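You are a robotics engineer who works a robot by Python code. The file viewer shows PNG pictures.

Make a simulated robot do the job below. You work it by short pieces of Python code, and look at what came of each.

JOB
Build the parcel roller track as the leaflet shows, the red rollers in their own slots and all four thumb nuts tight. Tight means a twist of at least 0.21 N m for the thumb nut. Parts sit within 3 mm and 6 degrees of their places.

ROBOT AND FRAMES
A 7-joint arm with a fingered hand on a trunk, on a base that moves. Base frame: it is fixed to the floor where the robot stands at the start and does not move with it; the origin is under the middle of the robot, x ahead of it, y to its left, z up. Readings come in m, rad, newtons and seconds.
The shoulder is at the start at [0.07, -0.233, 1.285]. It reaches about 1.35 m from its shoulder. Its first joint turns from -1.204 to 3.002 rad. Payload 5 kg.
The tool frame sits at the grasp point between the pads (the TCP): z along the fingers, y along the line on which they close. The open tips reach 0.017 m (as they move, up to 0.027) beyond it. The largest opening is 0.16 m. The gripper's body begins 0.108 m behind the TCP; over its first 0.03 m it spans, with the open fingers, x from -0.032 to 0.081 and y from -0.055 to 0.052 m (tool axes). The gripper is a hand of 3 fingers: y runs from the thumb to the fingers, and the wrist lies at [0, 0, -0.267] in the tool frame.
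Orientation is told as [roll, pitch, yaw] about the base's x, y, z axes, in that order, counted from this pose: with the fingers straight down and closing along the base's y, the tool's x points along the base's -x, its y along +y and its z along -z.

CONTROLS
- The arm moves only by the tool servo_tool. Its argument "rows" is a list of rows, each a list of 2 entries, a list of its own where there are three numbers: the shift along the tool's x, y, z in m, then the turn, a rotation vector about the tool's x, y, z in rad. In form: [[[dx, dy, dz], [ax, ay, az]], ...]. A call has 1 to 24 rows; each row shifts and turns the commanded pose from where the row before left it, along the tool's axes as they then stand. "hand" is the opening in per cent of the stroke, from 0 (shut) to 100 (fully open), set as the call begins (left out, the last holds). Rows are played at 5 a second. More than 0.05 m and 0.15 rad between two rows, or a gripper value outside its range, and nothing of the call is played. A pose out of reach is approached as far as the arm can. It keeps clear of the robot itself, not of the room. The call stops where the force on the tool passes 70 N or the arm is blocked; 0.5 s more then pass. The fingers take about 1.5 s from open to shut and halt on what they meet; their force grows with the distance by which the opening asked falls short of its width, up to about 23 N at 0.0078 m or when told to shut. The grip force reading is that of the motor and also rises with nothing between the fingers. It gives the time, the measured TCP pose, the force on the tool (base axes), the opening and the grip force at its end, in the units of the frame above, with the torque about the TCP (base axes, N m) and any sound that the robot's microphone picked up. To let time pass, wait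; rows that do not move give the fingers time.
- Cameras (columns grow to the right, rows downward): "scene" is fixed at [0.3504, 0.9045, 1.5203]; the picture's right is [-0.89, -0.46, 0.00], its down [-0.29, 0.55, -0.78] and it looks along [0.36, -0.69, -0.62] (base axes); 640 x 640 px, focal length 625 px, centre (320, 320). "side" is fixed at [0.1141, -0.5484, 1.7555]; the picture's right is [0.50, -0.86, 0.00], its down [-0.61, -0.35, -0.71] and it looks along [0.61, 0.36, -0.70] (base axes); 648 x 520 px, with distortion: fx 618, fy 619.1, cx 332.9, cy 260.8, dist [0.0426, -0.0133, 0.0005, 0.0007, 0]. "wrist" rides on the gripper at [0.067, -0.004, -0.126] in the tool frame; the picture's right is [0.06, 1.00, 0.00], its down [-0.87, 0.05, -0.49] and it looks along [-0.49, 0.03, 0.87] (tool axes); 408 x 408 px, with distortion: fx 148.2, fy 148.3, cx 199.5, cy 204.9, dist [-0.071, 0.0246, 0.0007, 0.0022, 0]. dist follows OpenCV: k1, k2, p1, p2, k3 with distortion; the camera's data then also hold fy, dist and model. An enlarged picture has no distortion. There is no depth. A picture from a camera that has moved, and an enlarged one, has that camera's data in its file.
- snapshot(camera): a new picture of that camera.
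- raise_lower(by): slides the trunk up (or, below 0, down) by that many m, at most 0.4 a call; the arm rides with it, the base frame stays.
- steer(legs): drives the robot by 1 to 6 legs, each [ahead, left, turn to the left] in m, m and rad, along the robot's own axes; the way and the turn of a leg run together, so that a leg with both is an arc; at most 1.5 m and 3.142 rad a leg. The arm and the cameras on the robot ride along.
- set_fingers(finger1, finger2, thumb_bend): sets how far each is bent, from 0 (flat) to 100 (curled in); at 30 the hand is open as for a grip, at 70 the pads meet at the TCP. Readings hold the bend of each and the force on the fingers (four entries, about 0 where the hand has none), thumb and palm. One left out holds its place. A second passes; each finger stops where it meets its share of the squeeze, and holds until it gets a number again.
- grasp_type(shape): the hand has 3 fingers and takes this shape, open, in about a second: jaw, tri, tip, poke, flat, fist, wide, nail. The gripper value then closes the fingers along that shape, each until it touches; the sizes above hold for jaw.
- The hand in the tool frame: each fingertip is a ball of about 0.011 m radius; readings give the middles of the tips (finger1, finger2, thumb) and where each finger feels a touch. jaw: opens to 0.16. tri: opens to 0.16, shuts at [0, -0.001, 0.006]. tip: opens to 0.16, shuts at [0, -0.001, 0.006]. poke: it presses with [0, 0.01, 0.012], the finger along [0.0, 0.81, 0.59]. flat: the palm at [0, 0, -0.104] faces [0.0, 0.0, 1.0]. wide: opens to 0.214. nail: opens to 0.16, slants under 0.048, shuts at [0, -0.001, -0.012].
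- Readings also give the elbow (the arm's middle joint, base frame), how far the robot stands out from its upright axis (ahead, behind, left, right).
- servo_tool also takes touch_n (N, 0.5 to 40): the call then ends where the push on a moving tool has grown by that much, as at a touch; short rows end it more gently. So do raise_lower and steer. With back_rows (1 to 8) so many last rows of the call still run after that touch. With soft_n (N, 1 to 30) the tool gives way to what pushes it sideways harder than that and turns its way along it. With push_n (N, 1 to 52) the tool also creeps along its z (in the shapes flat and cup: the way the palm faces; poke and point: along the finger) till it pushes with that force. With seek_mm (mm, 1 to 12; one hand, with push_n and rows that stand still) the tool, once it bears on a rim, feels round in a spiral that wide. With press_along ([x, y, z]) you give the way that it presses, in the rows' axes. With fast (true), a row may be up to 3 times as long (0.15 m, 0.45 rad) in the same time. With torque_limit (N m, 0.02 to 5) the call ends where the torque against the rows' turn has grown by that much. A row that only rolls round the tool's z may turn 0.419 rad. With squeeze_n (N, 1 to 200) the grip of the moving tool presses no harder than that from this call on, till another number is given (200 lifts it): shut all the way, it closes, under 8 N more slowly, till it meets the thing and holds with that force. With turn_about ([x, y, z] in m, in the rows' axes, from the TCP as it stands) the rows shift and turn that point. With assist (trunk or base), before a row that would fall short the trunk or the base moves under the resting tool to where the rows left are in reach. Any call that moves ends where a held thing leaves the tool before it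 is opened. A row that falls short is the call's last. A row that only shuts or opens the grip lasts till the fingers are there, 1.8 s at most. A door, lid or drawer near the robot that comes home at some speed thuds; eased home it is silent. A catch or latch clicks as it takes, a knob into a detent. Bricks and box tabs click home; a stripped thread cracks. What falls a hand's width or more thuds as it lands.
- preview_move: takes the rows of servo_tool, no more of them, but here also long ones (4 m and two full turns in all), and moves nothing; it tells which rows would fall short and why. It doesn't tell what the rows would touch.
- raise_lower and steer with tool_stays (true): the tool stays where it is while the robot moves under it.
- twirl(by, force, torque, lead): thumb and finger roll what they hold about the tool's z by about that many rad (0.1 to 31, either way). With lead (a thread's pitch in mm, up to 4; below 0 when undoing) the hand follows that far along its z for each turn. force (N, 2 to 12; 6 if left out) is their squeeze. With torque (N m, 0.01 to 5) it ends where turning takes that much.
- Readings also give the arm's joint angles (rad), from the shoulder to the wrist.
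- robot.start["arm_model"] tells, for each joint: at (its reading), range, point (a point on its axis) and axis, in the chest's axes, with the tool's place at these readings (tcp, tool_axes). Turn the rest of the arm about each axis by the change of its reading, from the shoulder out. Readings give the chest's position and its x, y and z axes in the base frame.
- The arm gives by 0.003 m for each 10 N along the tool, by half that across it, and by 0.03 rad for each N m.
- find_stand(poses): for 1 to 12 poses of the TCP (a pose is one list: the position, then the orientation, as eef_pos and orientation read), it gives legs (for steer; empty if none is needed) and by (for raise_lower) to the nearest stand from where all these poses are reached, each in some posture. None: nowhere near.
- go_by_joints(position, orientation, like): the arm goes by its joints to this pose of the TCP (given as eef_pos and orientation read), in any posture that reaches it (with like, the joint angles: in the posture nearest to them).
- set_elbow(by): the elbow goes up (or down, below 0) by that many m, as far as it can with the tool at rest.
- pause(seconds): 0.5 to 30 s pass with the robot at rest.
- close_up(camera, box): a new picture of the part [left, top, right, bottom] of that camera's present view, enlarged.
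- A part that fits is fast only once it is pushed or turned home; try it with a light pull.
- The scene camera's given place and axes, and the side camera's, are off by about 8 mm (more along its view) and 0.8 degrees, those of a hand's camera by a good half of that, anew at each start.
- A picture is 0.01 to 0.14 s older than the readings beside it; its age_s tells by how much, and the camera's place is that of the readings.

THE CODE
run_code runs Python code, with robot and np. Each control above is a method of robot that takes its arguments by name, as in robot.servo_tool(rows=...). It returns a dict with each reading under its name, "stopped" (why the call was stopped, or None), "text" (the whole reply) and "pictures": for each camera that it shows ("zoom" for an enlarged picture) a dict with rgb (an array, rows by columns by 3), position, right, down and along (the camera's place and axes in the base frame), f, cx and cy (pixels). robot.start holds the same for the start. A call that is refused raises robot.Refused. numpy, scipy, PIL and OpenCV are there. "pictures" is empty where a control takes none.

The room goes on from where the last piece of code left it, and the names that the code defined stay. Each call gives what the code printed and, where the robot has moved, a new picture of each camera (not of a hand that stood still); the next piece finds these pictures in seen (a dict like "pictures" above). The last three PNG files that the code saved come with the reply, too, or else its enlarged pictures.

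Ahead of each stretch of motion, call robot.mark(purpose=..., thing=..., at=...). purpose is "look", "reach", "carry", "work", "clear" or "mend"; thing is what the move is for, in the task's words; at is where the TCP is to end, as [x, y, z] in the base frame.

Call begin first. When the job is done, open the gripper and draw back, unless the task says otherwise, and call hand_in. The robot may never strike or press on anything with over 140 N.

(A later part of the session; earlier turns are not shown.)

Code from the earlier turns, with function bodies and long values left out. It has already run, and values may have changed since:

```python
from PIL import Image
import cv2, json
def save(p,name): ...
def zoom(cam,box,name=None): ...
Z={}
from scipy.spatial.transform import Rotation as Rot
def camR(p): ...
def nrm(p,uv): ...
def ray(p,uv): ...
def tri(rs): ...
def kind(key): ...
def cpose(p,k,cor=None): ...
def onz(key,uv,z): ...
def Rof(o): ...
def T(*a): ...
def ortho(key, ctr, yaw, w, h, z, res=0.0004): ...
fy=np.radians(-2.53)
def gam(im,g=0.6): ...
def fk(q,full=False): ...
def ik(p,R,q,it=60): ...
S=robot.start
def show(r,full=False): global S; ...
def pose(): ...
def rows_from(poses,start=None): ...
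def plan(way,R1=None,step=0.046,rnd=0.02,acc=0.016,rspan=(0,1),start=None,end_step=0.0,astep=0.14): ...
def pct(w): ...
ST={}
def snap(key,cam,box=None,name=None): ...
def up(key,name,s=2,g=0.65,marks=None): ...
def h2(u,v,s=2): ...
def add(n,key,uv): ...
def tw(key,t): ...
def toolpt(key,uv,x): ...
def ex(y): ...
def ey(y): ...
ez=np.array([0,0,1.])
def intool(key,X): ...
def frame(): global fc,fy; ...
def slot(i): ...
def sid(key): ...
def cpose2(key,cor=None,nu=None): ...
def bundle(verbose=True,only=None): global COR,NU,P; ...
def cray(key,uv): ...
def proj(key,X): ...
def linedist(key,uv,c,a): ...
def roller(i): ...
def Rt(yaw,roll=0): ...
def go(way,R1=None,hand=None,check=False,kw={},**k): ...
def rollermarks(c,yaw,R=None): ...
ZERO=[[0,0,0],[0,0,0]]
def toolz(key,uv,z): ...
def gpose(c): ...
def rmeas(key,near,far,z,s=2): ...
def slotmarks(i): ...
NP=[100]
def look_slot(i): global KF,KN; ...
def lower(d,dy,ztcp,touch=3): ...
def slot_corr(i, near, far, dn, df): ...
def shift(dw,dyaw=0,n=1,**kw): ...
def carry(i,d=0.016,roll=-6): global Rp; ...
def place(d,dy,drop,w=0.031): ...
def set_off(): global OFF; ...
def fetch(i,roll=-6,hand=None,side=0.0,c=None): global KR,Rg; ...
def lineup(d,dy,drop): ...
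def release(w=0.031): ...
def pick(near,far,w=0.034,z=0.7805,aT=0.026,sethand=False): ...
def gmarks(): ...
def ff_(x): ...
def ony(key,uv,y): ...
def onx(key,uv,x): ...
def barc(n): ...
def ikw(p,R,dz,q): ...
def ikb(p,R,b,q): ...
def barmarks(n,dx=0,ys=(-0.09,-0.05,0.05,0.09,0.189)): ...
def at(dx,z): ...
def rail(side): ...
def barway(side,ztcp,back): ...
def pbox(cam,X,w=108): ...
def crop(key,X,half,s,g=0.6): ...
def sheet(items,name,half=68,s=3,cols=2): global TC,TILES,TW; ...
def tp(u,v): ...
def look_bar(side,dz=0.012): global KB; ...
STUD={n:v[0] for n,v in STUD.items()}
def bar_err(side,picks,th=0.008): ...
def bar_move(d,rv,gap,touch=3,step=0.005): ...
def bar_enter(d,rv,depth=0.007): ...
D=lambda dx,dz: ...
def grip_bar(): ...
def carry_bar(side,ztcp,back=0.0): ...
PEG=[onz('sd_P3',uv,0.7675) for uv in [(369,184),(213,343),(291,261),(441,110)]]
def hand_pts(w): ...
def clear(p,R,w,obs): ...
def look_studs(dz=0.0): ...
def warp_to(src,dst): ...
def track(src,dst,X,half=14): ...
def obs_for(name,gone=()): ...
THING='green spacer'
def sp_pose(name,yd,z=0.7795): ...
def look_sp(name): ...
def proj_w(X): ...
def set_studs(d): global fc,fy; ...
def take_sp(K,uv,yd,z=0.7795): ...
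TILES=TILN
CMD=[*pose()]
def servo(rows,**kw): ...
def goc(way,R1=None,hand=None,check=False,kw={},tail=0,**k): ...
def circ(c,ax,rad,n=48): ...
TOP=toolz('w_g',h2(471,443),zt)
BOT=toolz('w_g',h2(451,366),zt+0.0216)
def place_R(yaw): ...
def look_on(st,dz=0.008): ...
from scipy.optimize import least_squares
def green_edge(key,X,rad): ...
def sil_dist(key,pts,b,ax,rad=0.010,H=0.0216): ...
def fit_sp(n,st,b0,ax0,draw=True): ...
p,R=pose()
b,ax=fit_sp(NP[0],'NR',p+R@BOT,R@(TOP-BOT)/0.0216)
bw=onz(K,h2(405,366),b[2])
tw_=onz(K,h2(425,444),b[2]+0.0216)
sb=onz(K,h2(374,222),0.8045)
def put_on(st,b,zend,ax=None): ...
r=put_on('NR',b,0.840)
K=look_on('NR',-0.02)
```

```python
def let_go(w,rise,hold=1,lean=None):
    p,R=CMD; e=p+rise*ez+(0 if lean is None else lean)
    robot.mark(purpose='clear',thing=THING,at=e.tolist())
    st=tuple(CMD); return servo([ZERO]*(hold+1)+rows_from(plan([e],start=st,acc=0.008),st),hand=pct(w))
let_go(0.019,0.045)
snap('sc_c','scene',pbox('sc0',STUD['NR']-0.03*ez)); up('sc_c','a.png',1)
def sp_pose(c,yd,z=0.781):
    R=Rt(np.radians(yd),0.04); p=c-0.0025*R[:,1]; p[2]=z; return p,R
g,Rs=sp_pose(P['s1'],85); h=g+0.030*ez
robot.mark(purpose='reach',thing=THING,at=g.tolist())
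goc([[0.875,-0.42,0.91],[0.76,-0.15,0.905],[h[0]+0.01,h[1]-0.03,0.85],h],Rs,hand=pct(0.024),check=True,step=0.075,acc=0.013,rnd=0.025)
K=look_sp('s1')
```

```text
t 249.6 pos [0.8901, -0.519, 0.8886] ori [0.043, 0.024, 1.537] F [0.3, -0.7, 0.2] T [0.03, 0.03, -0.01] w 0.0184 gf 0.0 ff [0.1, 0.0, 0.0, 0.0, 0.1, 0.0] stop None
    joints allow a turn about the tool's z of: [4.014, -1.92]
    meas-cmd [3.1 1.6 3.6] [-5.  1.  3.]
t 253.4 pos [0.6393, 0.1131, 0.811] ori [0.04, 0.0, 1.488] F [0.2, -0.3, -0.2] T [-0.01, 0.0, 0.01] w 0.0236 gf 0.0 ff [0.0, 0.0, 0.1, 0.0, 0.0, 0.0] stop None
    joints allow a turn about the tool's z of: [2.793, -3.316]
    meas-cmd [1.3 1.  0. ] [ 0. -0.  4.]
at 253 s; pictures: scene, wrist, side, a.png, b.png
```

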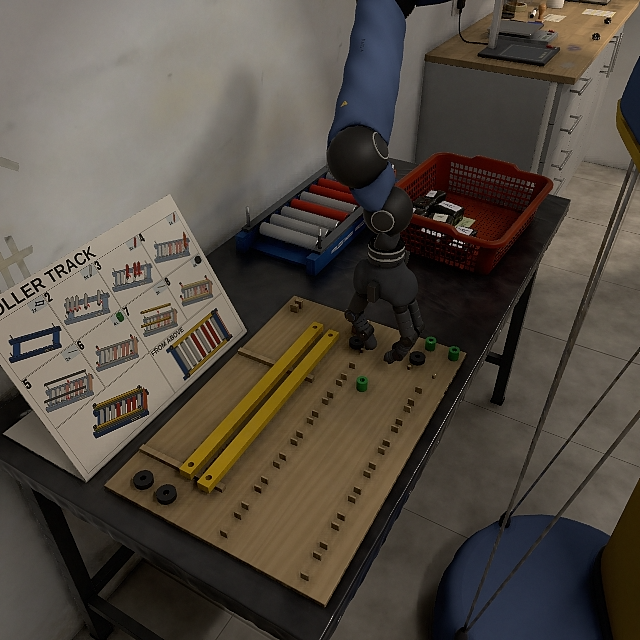

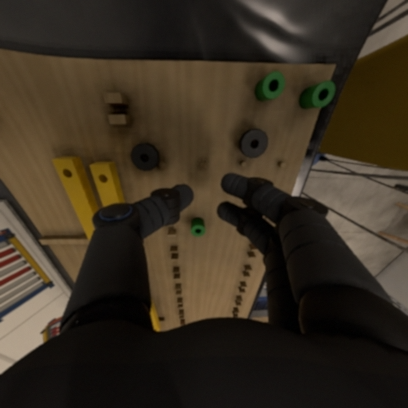

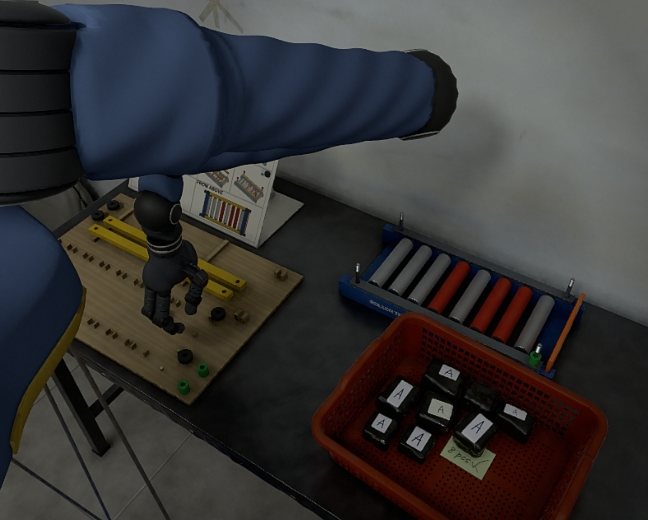

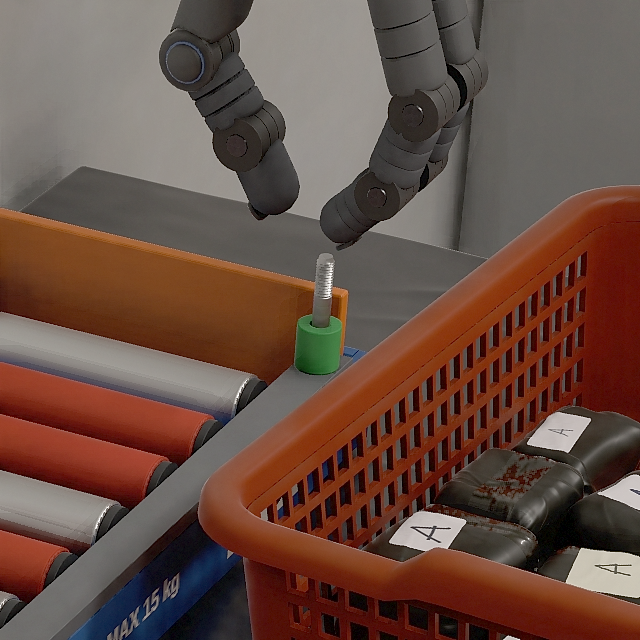

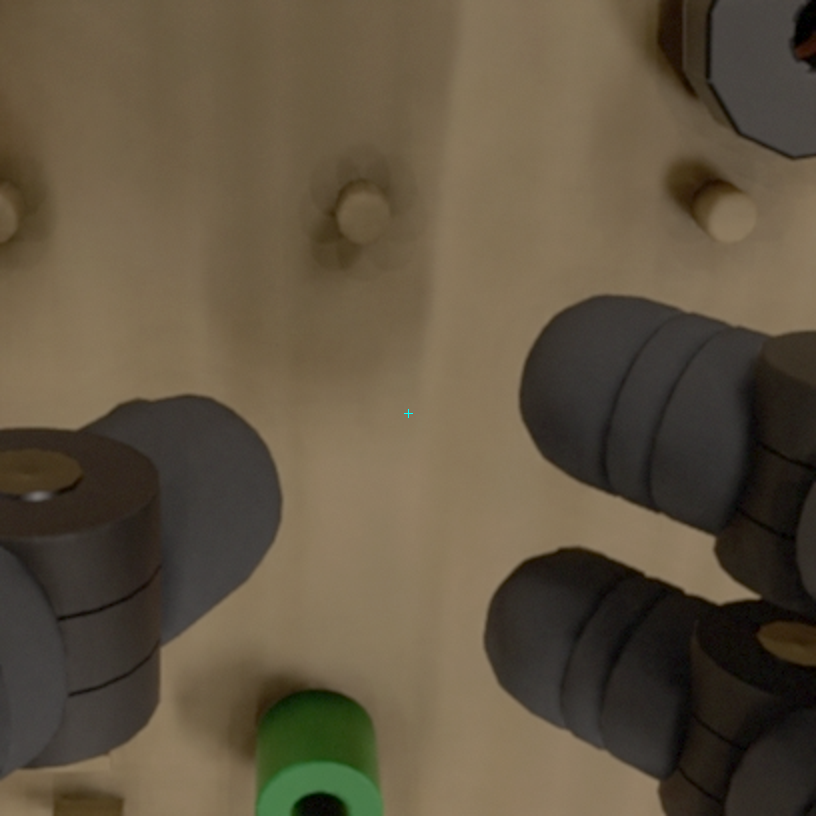

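```python
snap('w_tmp','wrist'); c0=onz('w_tmp',(198,229),0.7803); print(c0)
P['s1']=c0; K=look_sp('s1')
snap('sc_sp2','scene',pbox('sc0',np.array([0.62,0.12,0.77]),130)); up('sc_sp2','a.png',2,marks=[P[k] for k in('s1','s3','s4','n3','n4')]+PEG)
```

```text
[0.6482 0.1743 0.7803]
at 253 s; pictures: b.png, a.png
```

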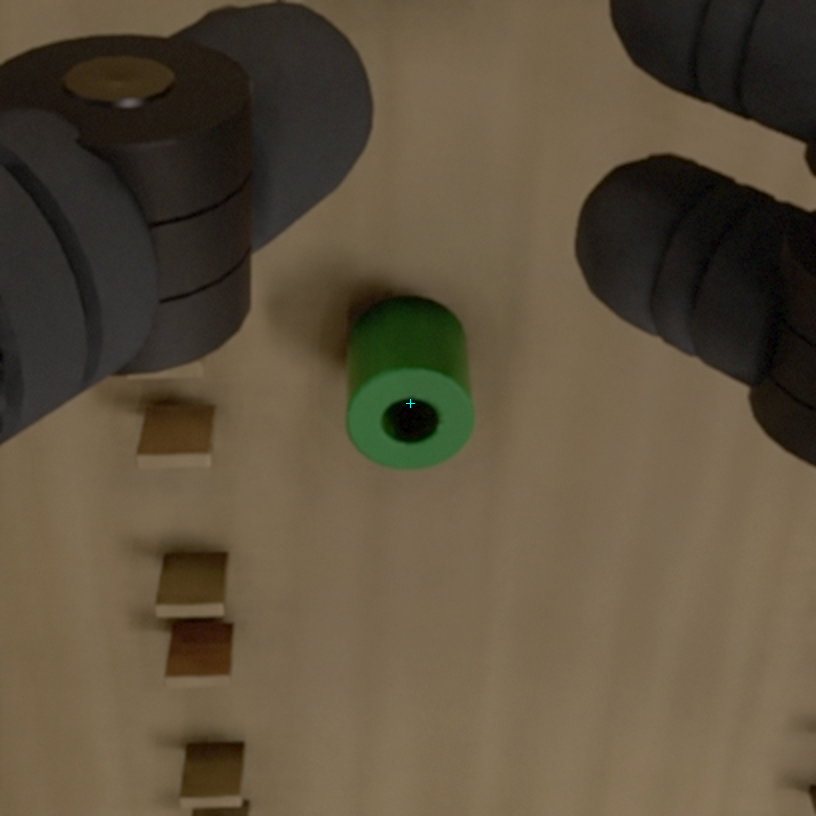

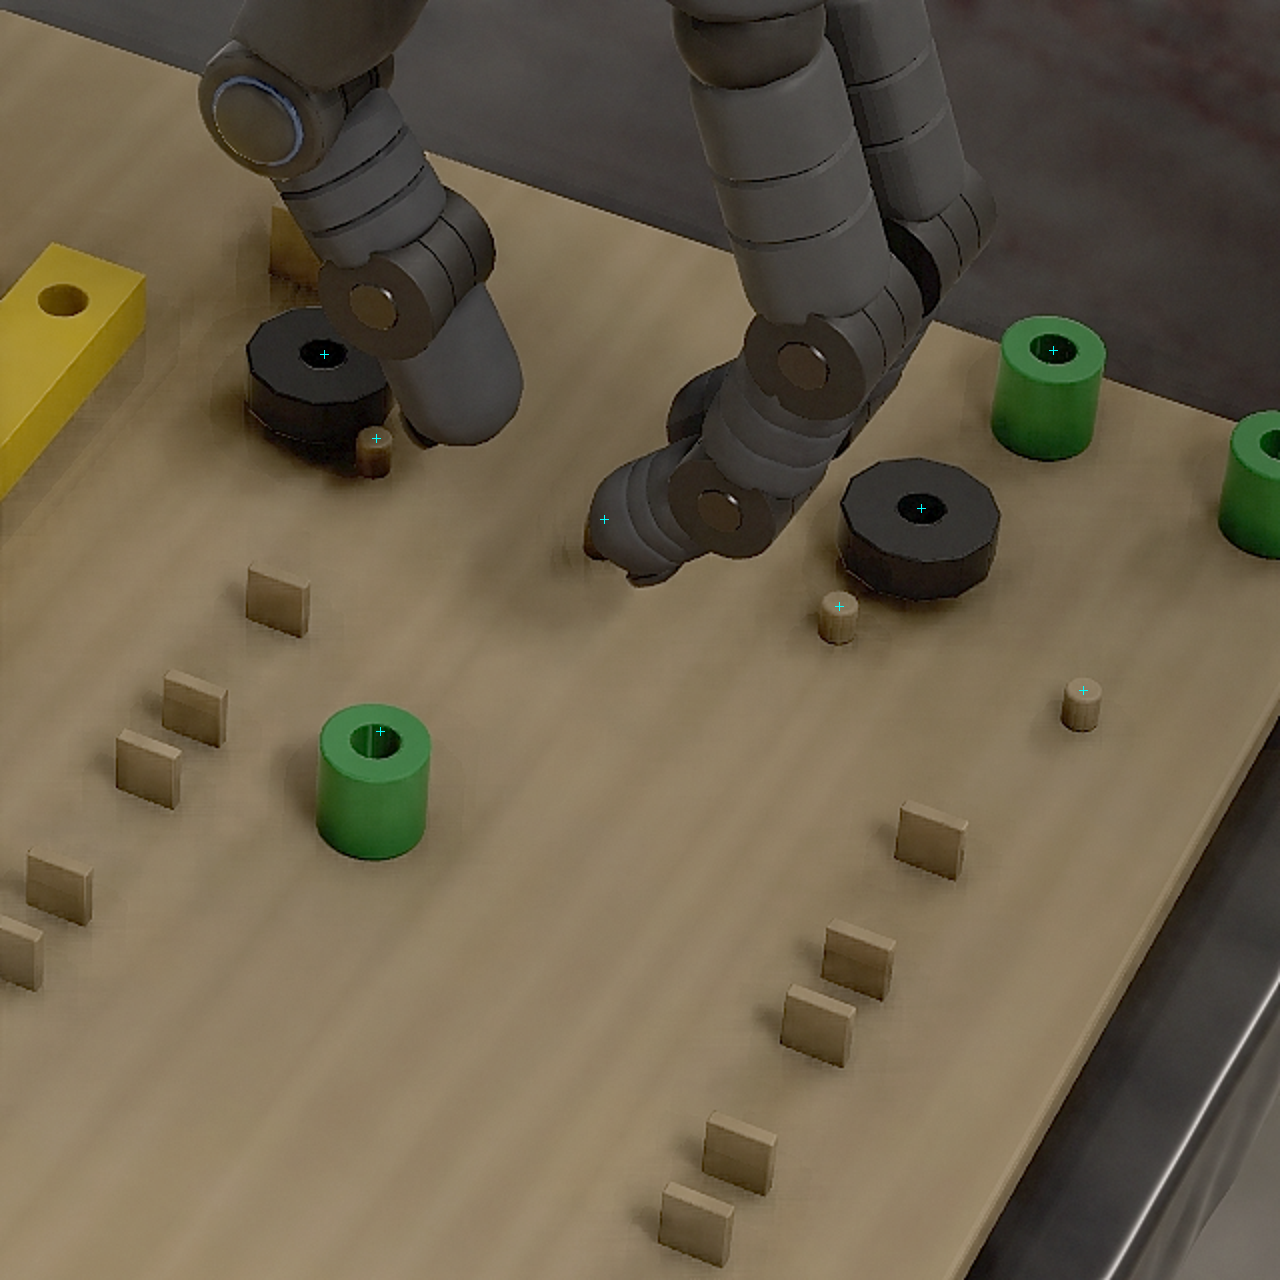

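```python
c1,e=T(('sc_sp2',h2(376,741)),(K,h2(411,419))); print(c1,e); c1=onz('sc_sp2',h2(376,741),0.7803); print(c1,onz(K,h2(411,419),0.7803)); P['s1']=c1
BL2=[]
for a,b_ in (((250,567),(309,579)),((165,673),(227,686)),((118,733),(180,747)),((27,852),(92,866))):
    A=onz('sc_sp2',h2(*a),0.7725); B=onz('sc_sp2',h2(*b_),0.7725); print(np.round(A,4),np.round(B,4)); BL2+=[(A+(B-A)*s,0.002,0.7735) for s in np.linspace(0.1,0.9,4)]
out=[]
for yd in range(-60,121,10):
    p,R=sp_pose(c1,yd); out.append('%d:%.1f'%(yd,1000*clear(p,R,0.024,BL2+obs_for('s1',('s2',)))))
print(' '.join(out))
```

```text
[0.648  0.1771 0.7804] [0.3 0.3]
[0.6478 0.1771 0.7803] [0.6482 0.1773 0.7803]
[0.691  0.1379 0.7725] [0.6799 0.1358 0.7725]
[0.6922 0.1711 0.7725] [0.6808 0.1689 0.7725]
[0.6928 0.1892 0.7725] [0.6813 0.1873 0.7725]
[0.6934 0.2238 0.7725] [0.6818 0.2215 0.7725]
-60:-1.6 -50:-0.9 -40:-1.7 -30:-0.5 -20:1.9 -10:5.4 0:9.5 10:13.8 20:14.2 30:11.5 40:8.3 50:3.9 60:0.0 70:-2.8 80:-3.3 90:-1.3 100:-1.7 110:-2.2 120:-0.2
at 253 s; pictures: none, as the robot has not moved
```

```python
def fit_board_sp(key,c0):
    b0=np.array([c0[0],c0[1],0.7587]); e=green_edge(key,b0+0.011*ez,85)
    if len(e)<60: return None,0
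    x=np.zeros(2)
    for sc in(6,3,1.5):
        def res(x):
            d=sil_dist(key,e,b0+np.r_[x*1e-3,0],ez,0.0098); return np.where(d>0,d,-sc*np.abs(d)/np.sqrt(sc*sc+d*d))
        x=least_squares(res,x,loss='soft_l1',f_scale=2).x
    d=sil_dist(key,e,b0+np.r_[x*1e-3,0],ez,0.0098); return np.array([c0[0]+x[0]*1e-3,c0[1]+x[1]*1e-3,0.7803]),np.mean(np.abs(d)<1.5)
def take_sp(name,yd):
    K=look_sp(name); c,q=fit_board_sp(K,P[name]); print('seen',None if c is None else np.round((c-P[name])*1000,1),q)
    if c is None or q<0.5 or np.linalg.norm(c-P[name])>0.003: return False
    g,R=sp_pose((c+P[name])/2,yd)
    r=goc([g+0.02*ez,g],R,step=0.005,acc=0.003,rnd=0.002,rspan=(0,0.5),kw=dict(touch_n=2.5))
    if r['stopped']: return False
    r=servo([ZERO,ZERO],hand=0,squeeze_n=7)
    if r['finger forces'][4]<3.5: r=servo([ZERO,ZERO])
    print(S['fingertips']); snap('w_g','wrist',[165,150,255,240]); up('w_g','b.png',2)
    snap('sc_g','scene',pbox('sc0',P[name])); up('sc_g','a.png',1)
    return r['finger forces'][4]>3.5
g,Rs=sp_pose(P['s1'],15); h=g+0.033*ez
robot.mark(purpose='reach',thing=THING,at=g.tolist())
p=CMD[0]
goc([(p+h)/2+0.010*ez,h],Rs,check=True,acc=0.006,rnd=0.01)
print(take_sp('s1',15))
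```

```text
t 257.3 pos [0.6513, 0.176, 0.8143] ori [0.04, 0.002, 0.262] F [1.1, -0.4, 1.4] T [-0.04, 0.0, 0.01] w 0.0236 gf 0.0 ff [0.1, 0.0, 0.0, 0.1, 0.0, 0.0] stop None
    joints allow a turn about the tool's z of: [1.571, -4.712]
    meas-cmd [2.9 1.4 0.3] [-1.  2.  0.]
seen [ 1.1 -0.2  0. ] 0.8218623481781376
t 259.3 pos [0.6517, 0.1752, 0.7818] ori [0.04, 0.002, 0.262] F [-0.2, 0.3, 0.1] T [0.02, -0.01, 0.04] w 0.0236 gf 0.0 ff [0.1, 0.0, 0.0, 0.1, 0.1, 0.0] stop None
    joints allow a turn about the tool's z of: [1.571, -4.712]
    meas-cmd [2.7 0.6 0.8] [-1.  2.  0.]
t 260.6 pos [0.6519, 0.1751, 0.782] ori [0.04, 0.002, 0.262] F [0.4, -0.4, 0.3] T [-0.03, 0.0, 0.0] w 0.0071 gf 5.7 ff [2.9, 1.4, 0.1, 0.0, 4.3, 0.1] stop None
    mean force: [0.06, -0.22, 0.22] | touch: [[0.0089, 0.0086, 0.0061], [-0.0088, 0.0074, 0.0065], [-0.0002, -0.0058, 0.005]] | joints allow a turn about the tool's z of: [1.571, -4.712]
    meas-cmd [2.9 0.5 1. ] [-1.  2.  0.]
[[0.015, 0.0137, 0.0062], [-0.015, 0.0136, 0.0058], [0.0006, -0.0155, 0.0053]]
True
at 261 s; pictures: scene, wrist, side, b.png, a.png
```

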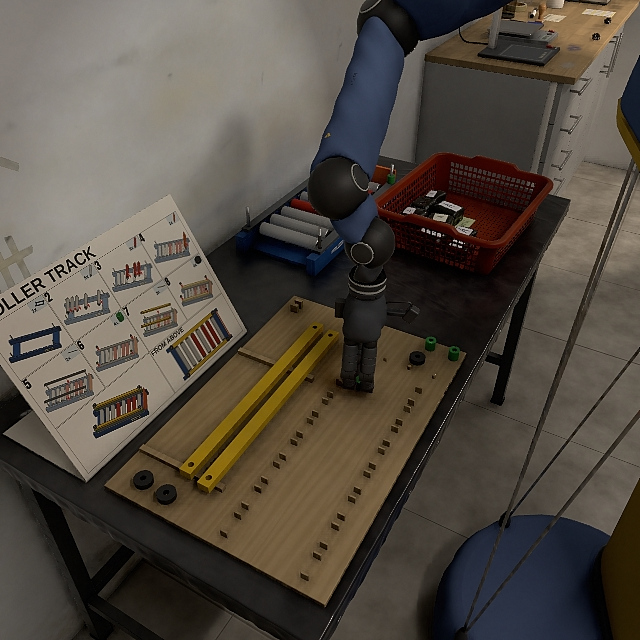

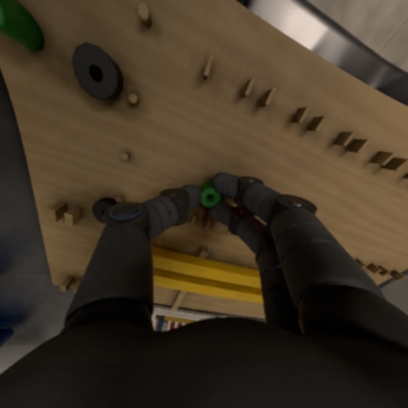

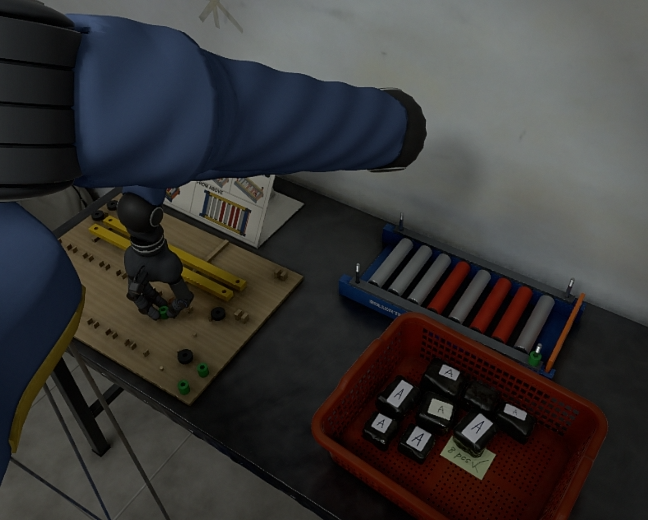

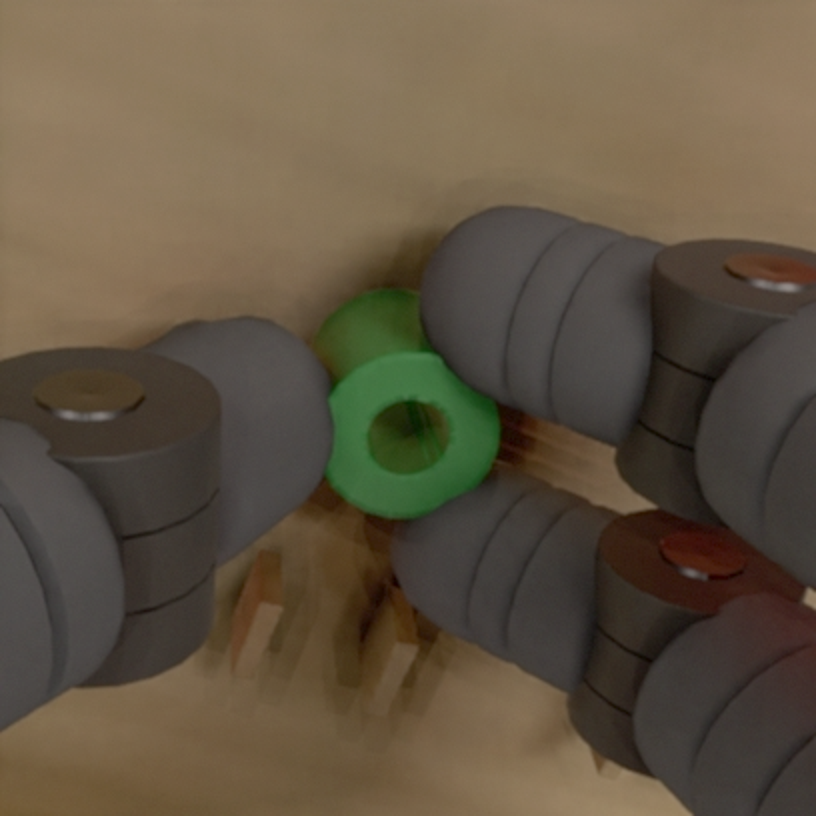

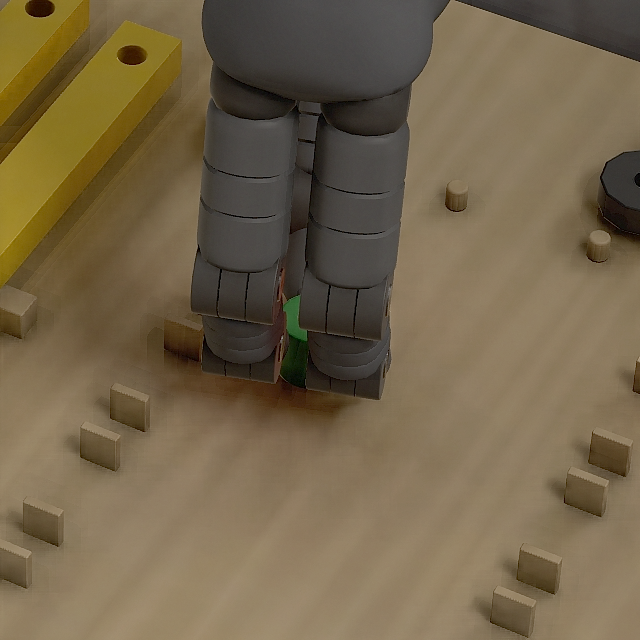

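```python
MOUNT=np.array([0.067,-0.004,-0.126])
def fixpose(key):
    ST[key]['eef_pos']=(np.array(Z[key]['position'])-Rof(ST[key]['orientation'])@MOUNT).tolist()
_snap0=snap
def snap(key,cam,box=None,name=None):
    p=_snap0(key,cam,box,name)
    if cam=='wrist': fixpose(key)
    return p
fixpose('w_g')
def in_hand(name,top,bot):
    global TOP,BOT
    zt=intool('w_g',P[name])[2]; TOP=toolz('w_g',h2(*top),zt); BOT=toolz('w_g',h2(*bot),zt+0.0216); print(np.round(TOP*1000,1),np.round(BOT*1000,1))
def carry_sp(st,yaw,mid):
    Rp=place_R(yaw); tgt=STUD[st]-Rp@BOT; h=tgt+0.008*ez
    robot.mark(purpose='carry',thing=THING,at=(tgt-0.045*ez).tolist())
    p=CMD[0]; m=np.array(mid[-1]); u=(m-h); u[2]=0; u/=np.linalg.norm(u)
    goc([p+0.045*ez]+mid+[h+0.03*u+0.032*ez,h+0.015*ez,h],Rp,check=True,step=0.07,acc=0.011,rnd=0.018); print(S['joint angles'])
    K=look_on(st); p=np.array(ST[K]['eef_pos']); R=pose()[1]; print('by wrist pose',np.round((p+R@BOT-STUD[st])*1000,1))
    b,ax=fit_sp(NP[0],st,p+R@BOT,R@(TOP-BOT)/0.0216); return K,b,ax
in_hand('s1',(409,435),(391,362))
K,b,ax=carry_sp('FR',fy,[[0.73,0.05,0.885],[0.92,-0.28,0.915]])
```

```text
[1.3 2.1 1.9] [ 0.6  1.3 23.5]
t 264.9 pos [1.0811, -0.5294, 0.8918] ori [0.041, 0.035, -0.035] F [0.4, -0.1, -0.7] T [0.04, -0.01, 0.03] w 0.0072 gf 6.9 ff [4.5, 2.8, 0.1, 0.1, 6.2, 0.0] stop None
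    touch: [[0.0087, 0.0073, 0.0055], [-0.0093, 0.0077, 0.0055], [0.0004, -0.0061, 0.0049]] | joints allow a turn about the tool's z of: [2.967, -3.491]
    meas-cmd [2.9 1.1 4.6] [0. 1. 2.]
[1.274, 1.143, -1.784, 1.012, -1.11, 0.185, 0.253]
by wrist pose [ 3.5  1.5 12.2]
bottom - stud [ 3.66  3.54 13.17] axis [0.    0.006 1.   ] [90, 243]
at 265 s; pictures: scene, wrist, side, b.png, a.png
```

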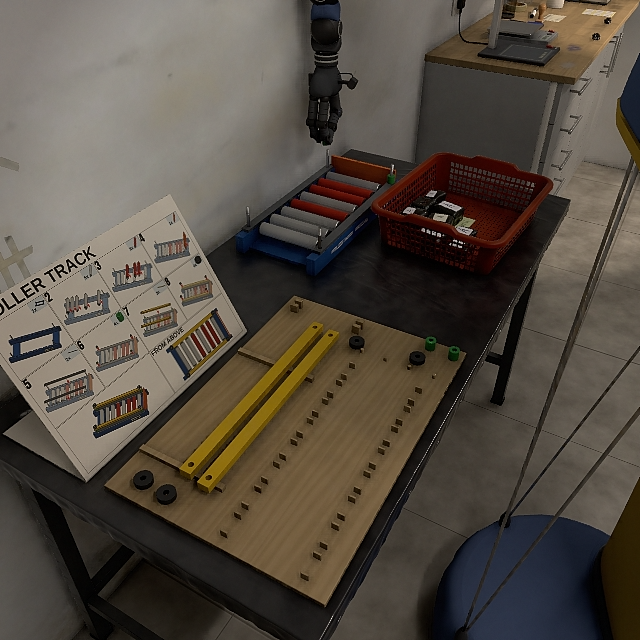

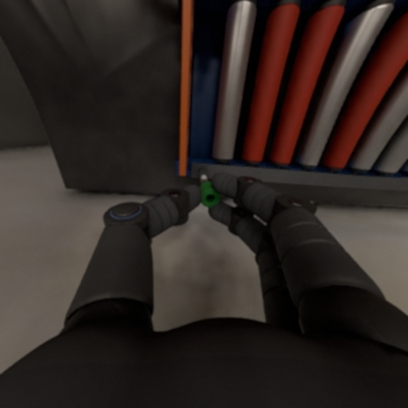

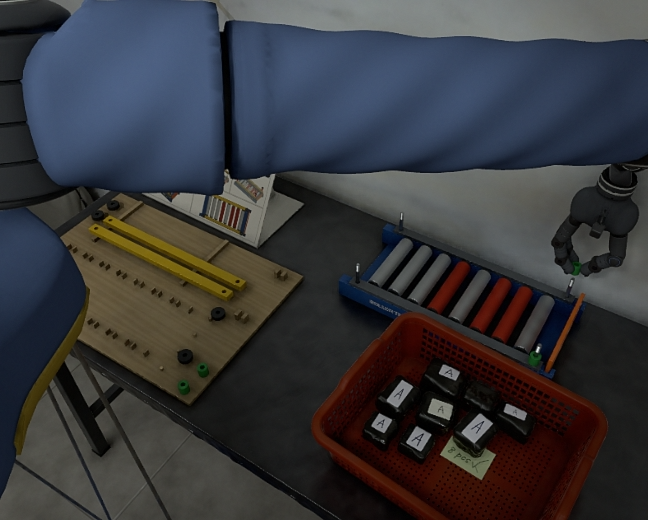

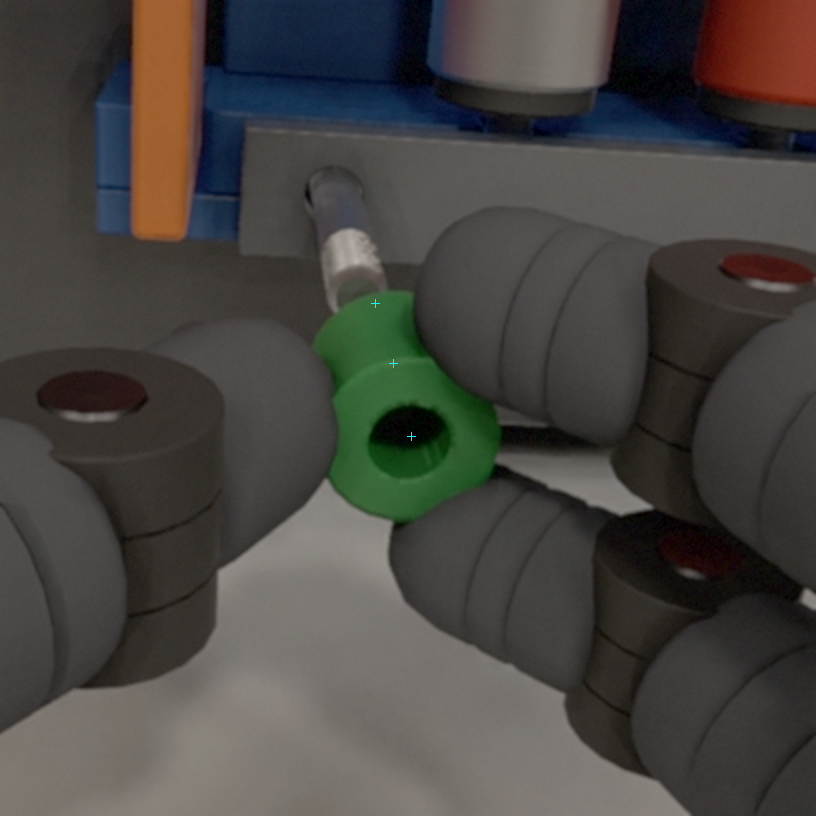

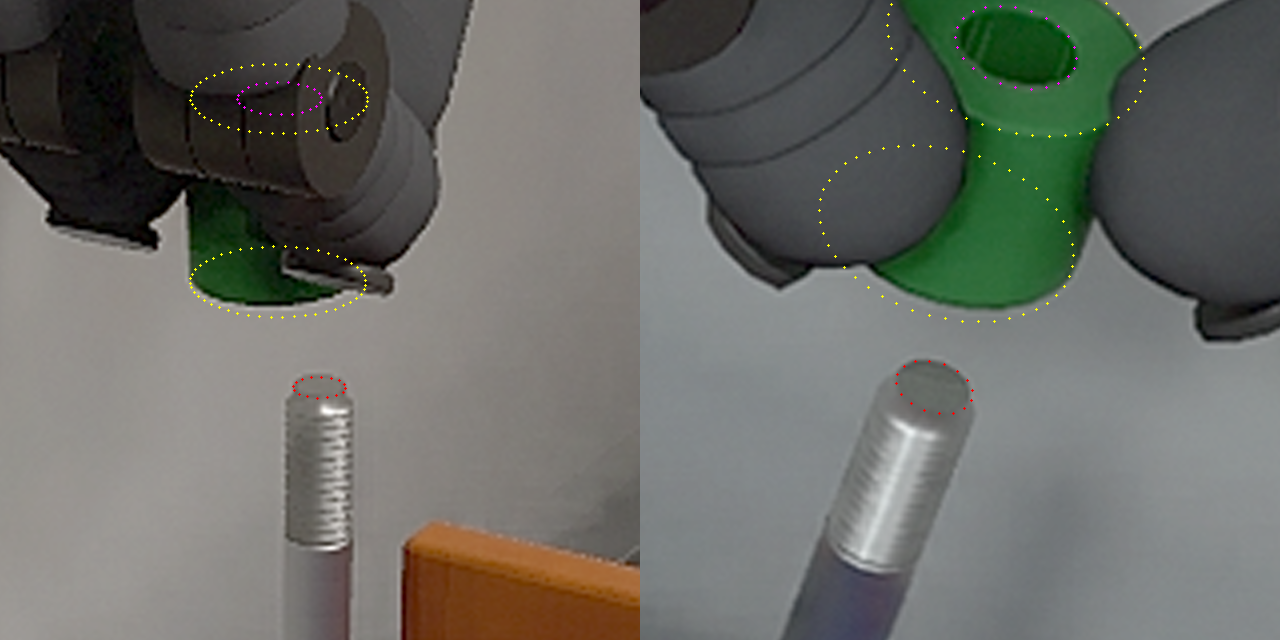

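```python
HS=0.0202
_sd0=sil_dist
def sil_dist(key,pts,b,ax,rad=0.0098,H=None): return _sd0(key,pts,b,ax,rad,HS if H is None else H)
b,ax=fit_sp(NP[0],'FR',b+0.001*ez,ax)
def put_on(st,b,zbot):
    p,R=CMD; d=STUD[st]-b; gap=-d[2]; d[2]=0
    n=max(2,int(np.ceil(np.hypot(np.linalg.norm(d),gap-0.003)/0.0045))); Q=[]
    for i in range(1,n+1): Q.append((p+d*min(1,i/(n-0.5))-ez*(gap-0.003)*i/n,R))
    q=Q[-1][0]; left=STUD[st][2]+0.003-zbot
    for s in (0.0018,0.0018,0.0018,0.0025,0.0035): q=q-s*ez; left-=s; Q.append((q,R))
    m=int(np.ceil((left-0.002)/0.005))
    for i in range(m): q=q-(left-0.002)/m*ez; Q.append((q,R))
    Q.append((q-0.002*ez,R))
    return servo(rows_from(Q,tuple(CMD)),touch_n=3)
r=put_on('FR',b,0.8285)
K=look_on('FR',-0.015)
```

```text
bottom - stud [ 3.97  3.19 14.2 ] axis [0.009 0.022 1.   ] [90, 243]
t 267.8 pos [1.0756, -0.534, 0.8593] ori [0.04, 0.034, -0.036] F [-1.4, 2.6, 0.0] T [0.04, -0.01, -0.03] w 0.0069 gf 7.1 ff [5.6, 3.6, 0.0, 0.0, 5.4, 0.0] stop stopped in row 12: the force on the tool changed by as much as was asked; the commanded pose now lies on the row's line, as far along as the tool got
    touch: [[0.0085, 0.0086, 0.0057], [-0.0088, 0.0082, 0.0061], [-0.0005, -0.0049, 0.005]] | joints allow a turn about the tool's z of: [2.967, -3.491] | stopped in row 12: the force on the tool changed by as much as was asked; the commanded pose now lies on the row's line, as far along as the tool got
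at 268 s; pictures: scene, wrist, side, a.png, b.png
```

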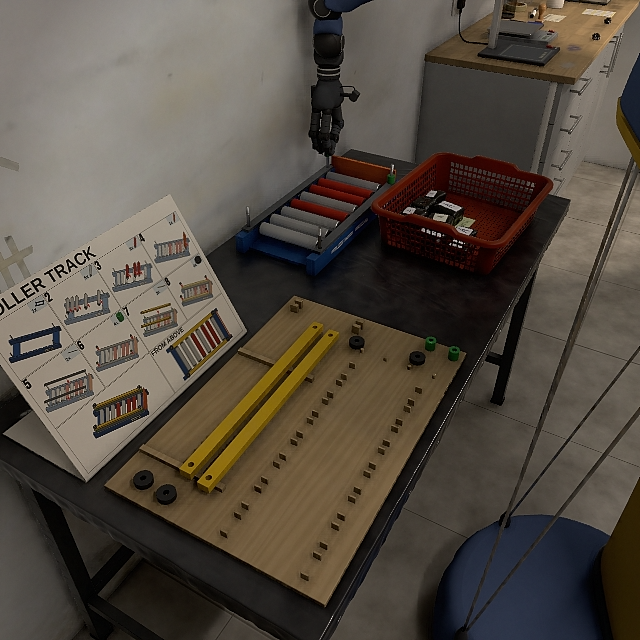

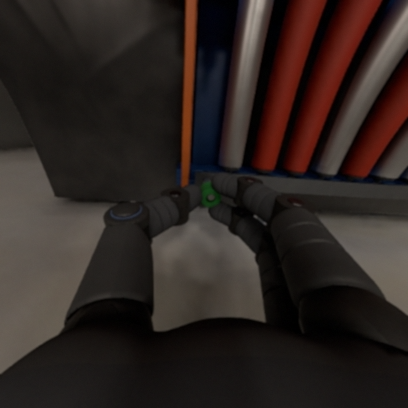

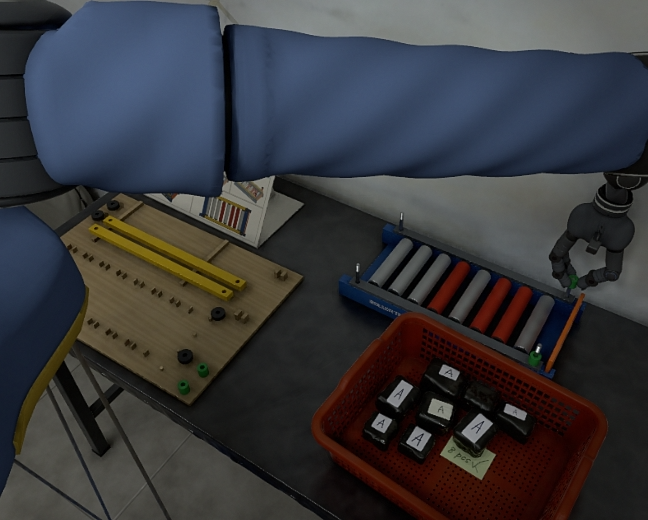

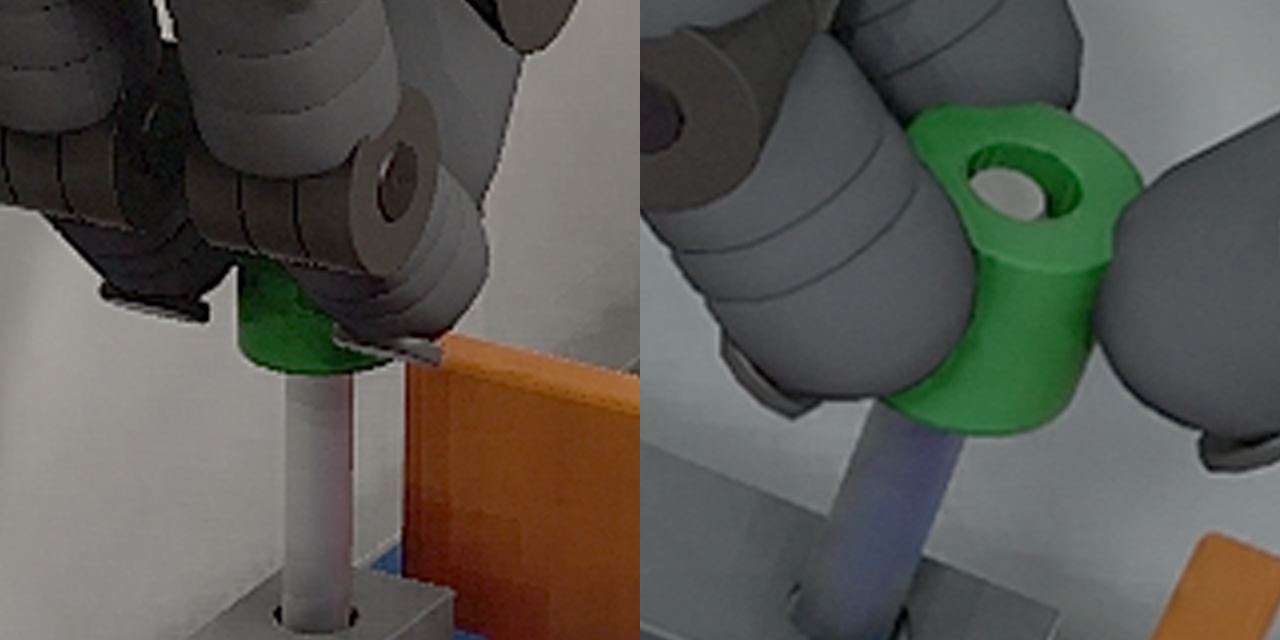

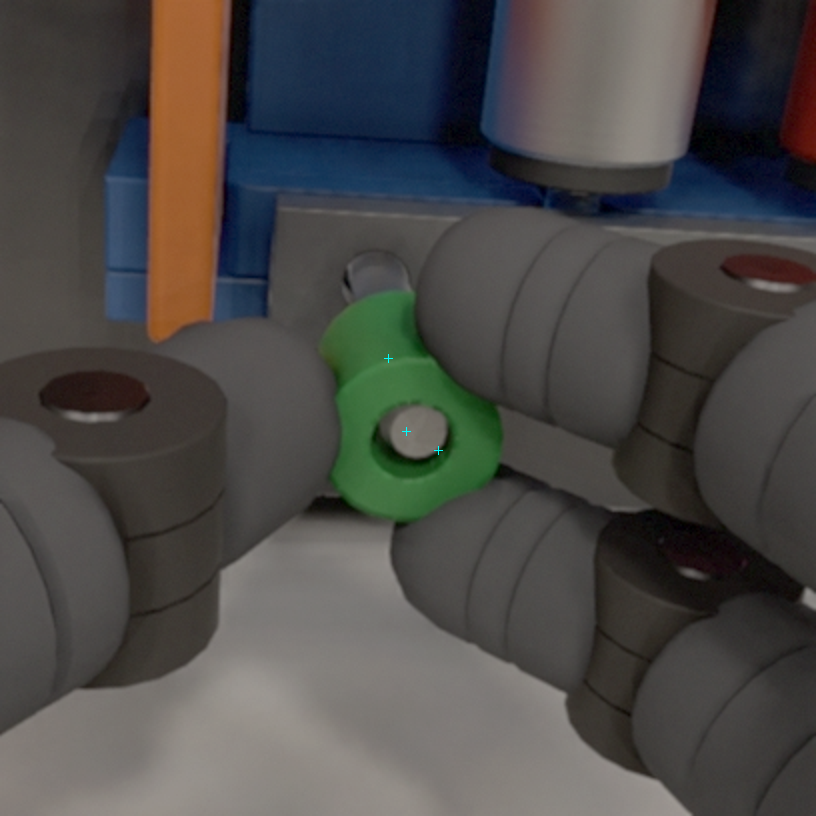

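```python
p,R=CMD
r=goc([p+np.array([-0.0003,0.001,-0.008])],step=0.004,acc=0.003,kw=dict(touch_n=4))
let_go(0.019,0.038)
snap('sc_c','scene',pbox('sc0',STUD['FR']-0.03*ez)); up('sc_c','c.png',1)
g,Rs=sp_pose(P['s4'],15); h=g+0.036*ez
robot.mark(purpose='reach',thing=THING,at=g.tolist())
goc([[1.04,-0.47,0.915],[0.72,-0.14,0.915],[h[0]+0.015,h[1]-0.015,0.865],h+0.02*ez,h],Rs,hand=pct(0.024),check=True,step=0.07,acc=0.011,rnd=0.02)
print(take_sp('s4',15))
```

```text
t 268.7 pos [1.0774, -0.5341, 0.8504] ori [0.04, 0.034, -0.035] F [-1.8, -0.1, 1.8] T [0.03, 0.0, 0.05] w 0.0069 gf 6.7 ff [6.0, 3.0, 0.1, 0.1, 6.2, 0.0] stop None
    touch: [[0.0088, 0.0075, 0.0064], [-0.0087, 0.0081, 0.0062], [-0.0008, -0.0048, 0.0048]] | joints allow a turn about the tool's z of: [2.967, -3.491]
    meas-cmd [ 2.1 -1.1 -0.9] [0. 0. 1.]
t 271.5 pos [1.0769, -0.5327, 0.8903] ori [0.038, 0.035, -0.035] F [0.3, -0.4, 0.7] T [-0.03, -0.02, -0.01] w 0.0189 gf 0.1 ff [0.0, 0.0, 0.1, 0.0, 0.0, 0.0] stop None
    joints allow a turn about the tool's z of: [2.967, -3.491]
    meas-cmd [1.6 0.3 1. ] [-2.  1.  1.]
t 275.9 pos [0.532, 0.0232, 0.815] ori [0.04, 0.0, 0.262] F [0.0, 0.2, 0.1] T [-0.01, 0.0, -0.01] w 0.0237 gf 0.0 ff [0.0, 0.0, 0.0, 0.0, 0.0, 0.1] stop None
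    joints allow a turn about the tool's z of: [1.571, -4.538]
    meas-cmd [ 1.3  1.5 -2. ] [ 0. -0.  0.]
seen [ 0.4 -1.3 -0.1] 1.0
t 278.1 pos [0.5316, 0.0209, 0.7806] ori [0.042, 0.0, 0.259] F [-0.3, -0.2, -0.2] T [0.03, -0.02, -0.02] w 0.0237 gf 0.0 ff [0.1, 0.1, 0.0, 0.1, 0.0, 0.0] stop None
    joints allow a turn about the tool's z of: [1.571, -4.538]
    meas-cmd [ 0.6 -0.1 -0.4] [ 2.  1. -3.]
t 279.5 pos [0.5317, 0.0207, 0.7806] ori [0.042, 0.0, 0.259] F [-0.5, 0.4, 0.6] T [0.0, -0.01, -0.03] w 0.0084 gf 6.6 ff [3.1, 2.9, 0.2, 0.0, 6.2, 0.0] stop None
    mean force: [0.11, 0.04, 0.14] | touch: [[0.0088, 0.0091, 0.0062], [-0.009, 0.0086, 0.0056], [0.0003, -0.0059, 0.0057]] | joints allow a turn about the tool's z of: [1.571, -4.538]
    meas-cmd [ 0.7 -0.3 -0.4] [ 2.  1. -3.]
[[0.0152, 0.0146, 0.0065], [-0.0152, 0.0139, 0.0061], [0.0002, -0.0158, 0.0035]]
True
at 280 s; pictures: scene, wrist, side, c.png, b.png, a.png
```

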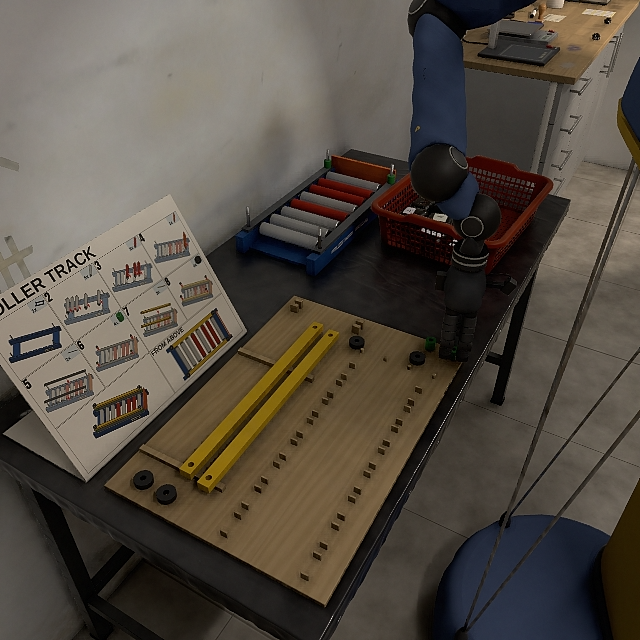

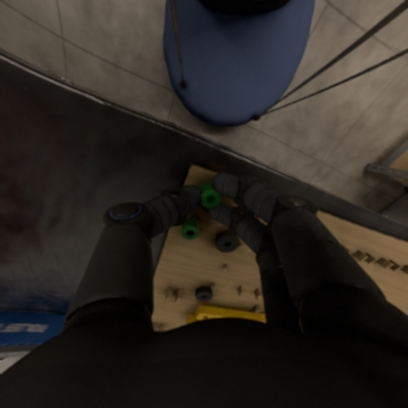

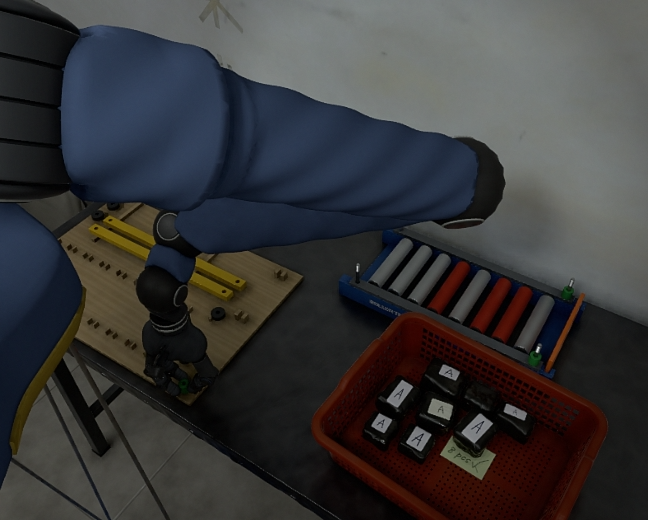

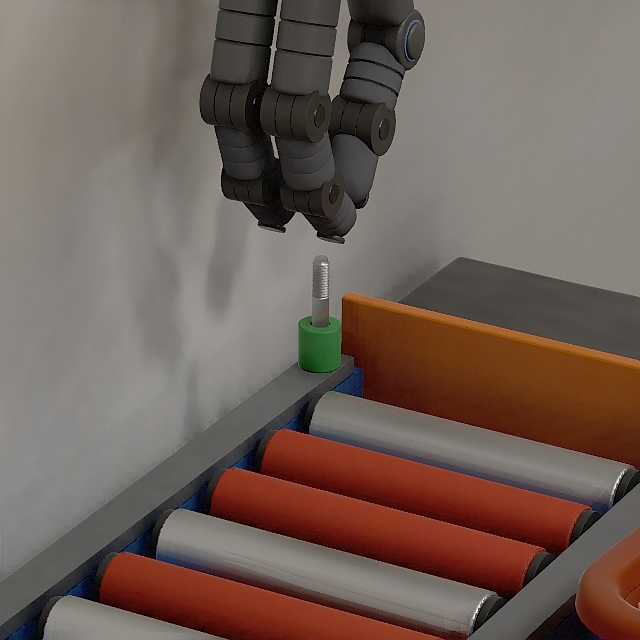

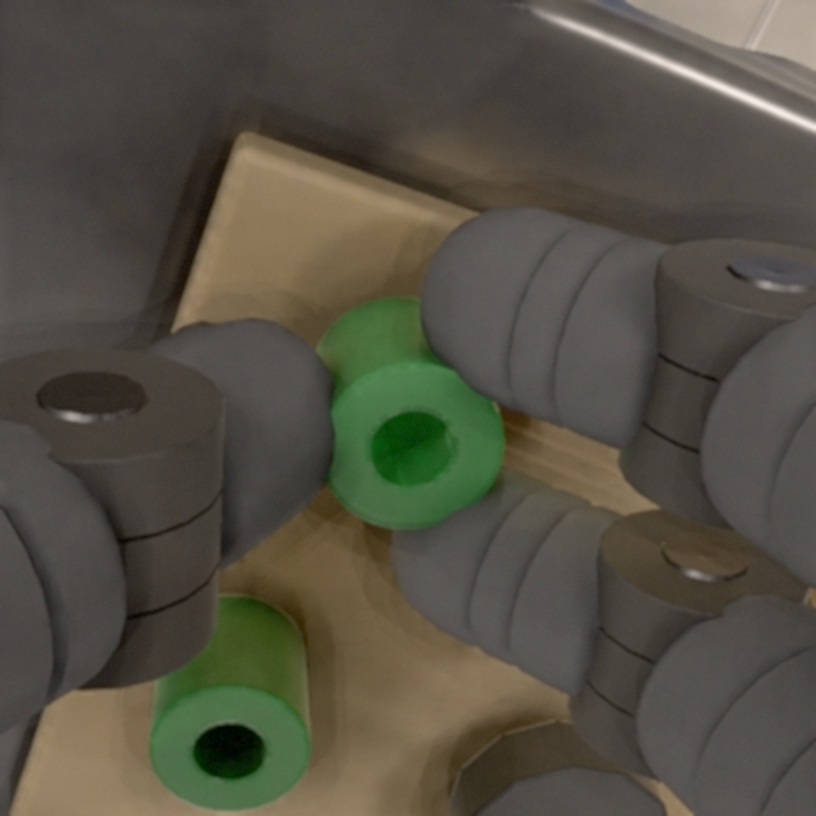

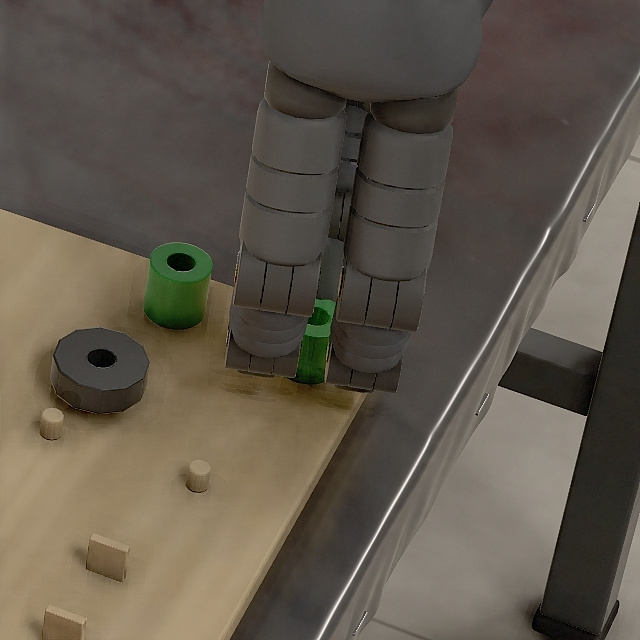

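```python
def in_hand(name,top,bot):
    global TOP,BOT
    zt=intool('w_g',P[name])[2]; TOP=toolz('w_g',h2(*top),zt); BOT=toolz('w_g',h2(*bot),zt+HS); print(np.round(TOP*1000,1),np.round(BOT*1000,1))
in_hand('s4',(414,446),(397,372))
K,b,ax=carry_sp('FL',fy,[[0.64,0.0,0.88],[0.90,-0.08,0.915]])
```

```text
[0.8 2.6 0.2] [ 0.6  1.8 20.4]
t 283.0 pos [1.0896, -0.1451, 0.8956] ori [0.044, 0.016, -0.027] F [-0.6, 0.1, 0.0] T [-0.01, 0.0, 0.0] w 0.0079 gf 7.1 ff [3.6, 3.4, 0.0, 0.0, 6.0, 0.1] stop stopped in row 15: the arm was blocked (forearm on something outside); the commanded pose is now the measured one
    touch: [[0.0088, 0.0079, 0.0055], [-0.0086, 0.0076, 0.0068], [-0.0006, -0.0048, 0.0048]] | joints allow a turn about the tool's z of: [2.269, -4.014] | the forearm leant on something, up to 22 N | stops so far: 1 | stopped in row 15: the arm was blocked (forearm on something outside); the commanded pose is now the measured one
[1.293, 0.871, -1.7, 1.332, -1.175, -0.054, 0.785]
by wrist pose [-0.9  6.1 20.9]
bottom - stud [-0.84  8.26 21.09] axis [0.    0.002 1.   ] [69, 212]
at 283 s; pictures: scene, wrist, side, b.png, a.png
```

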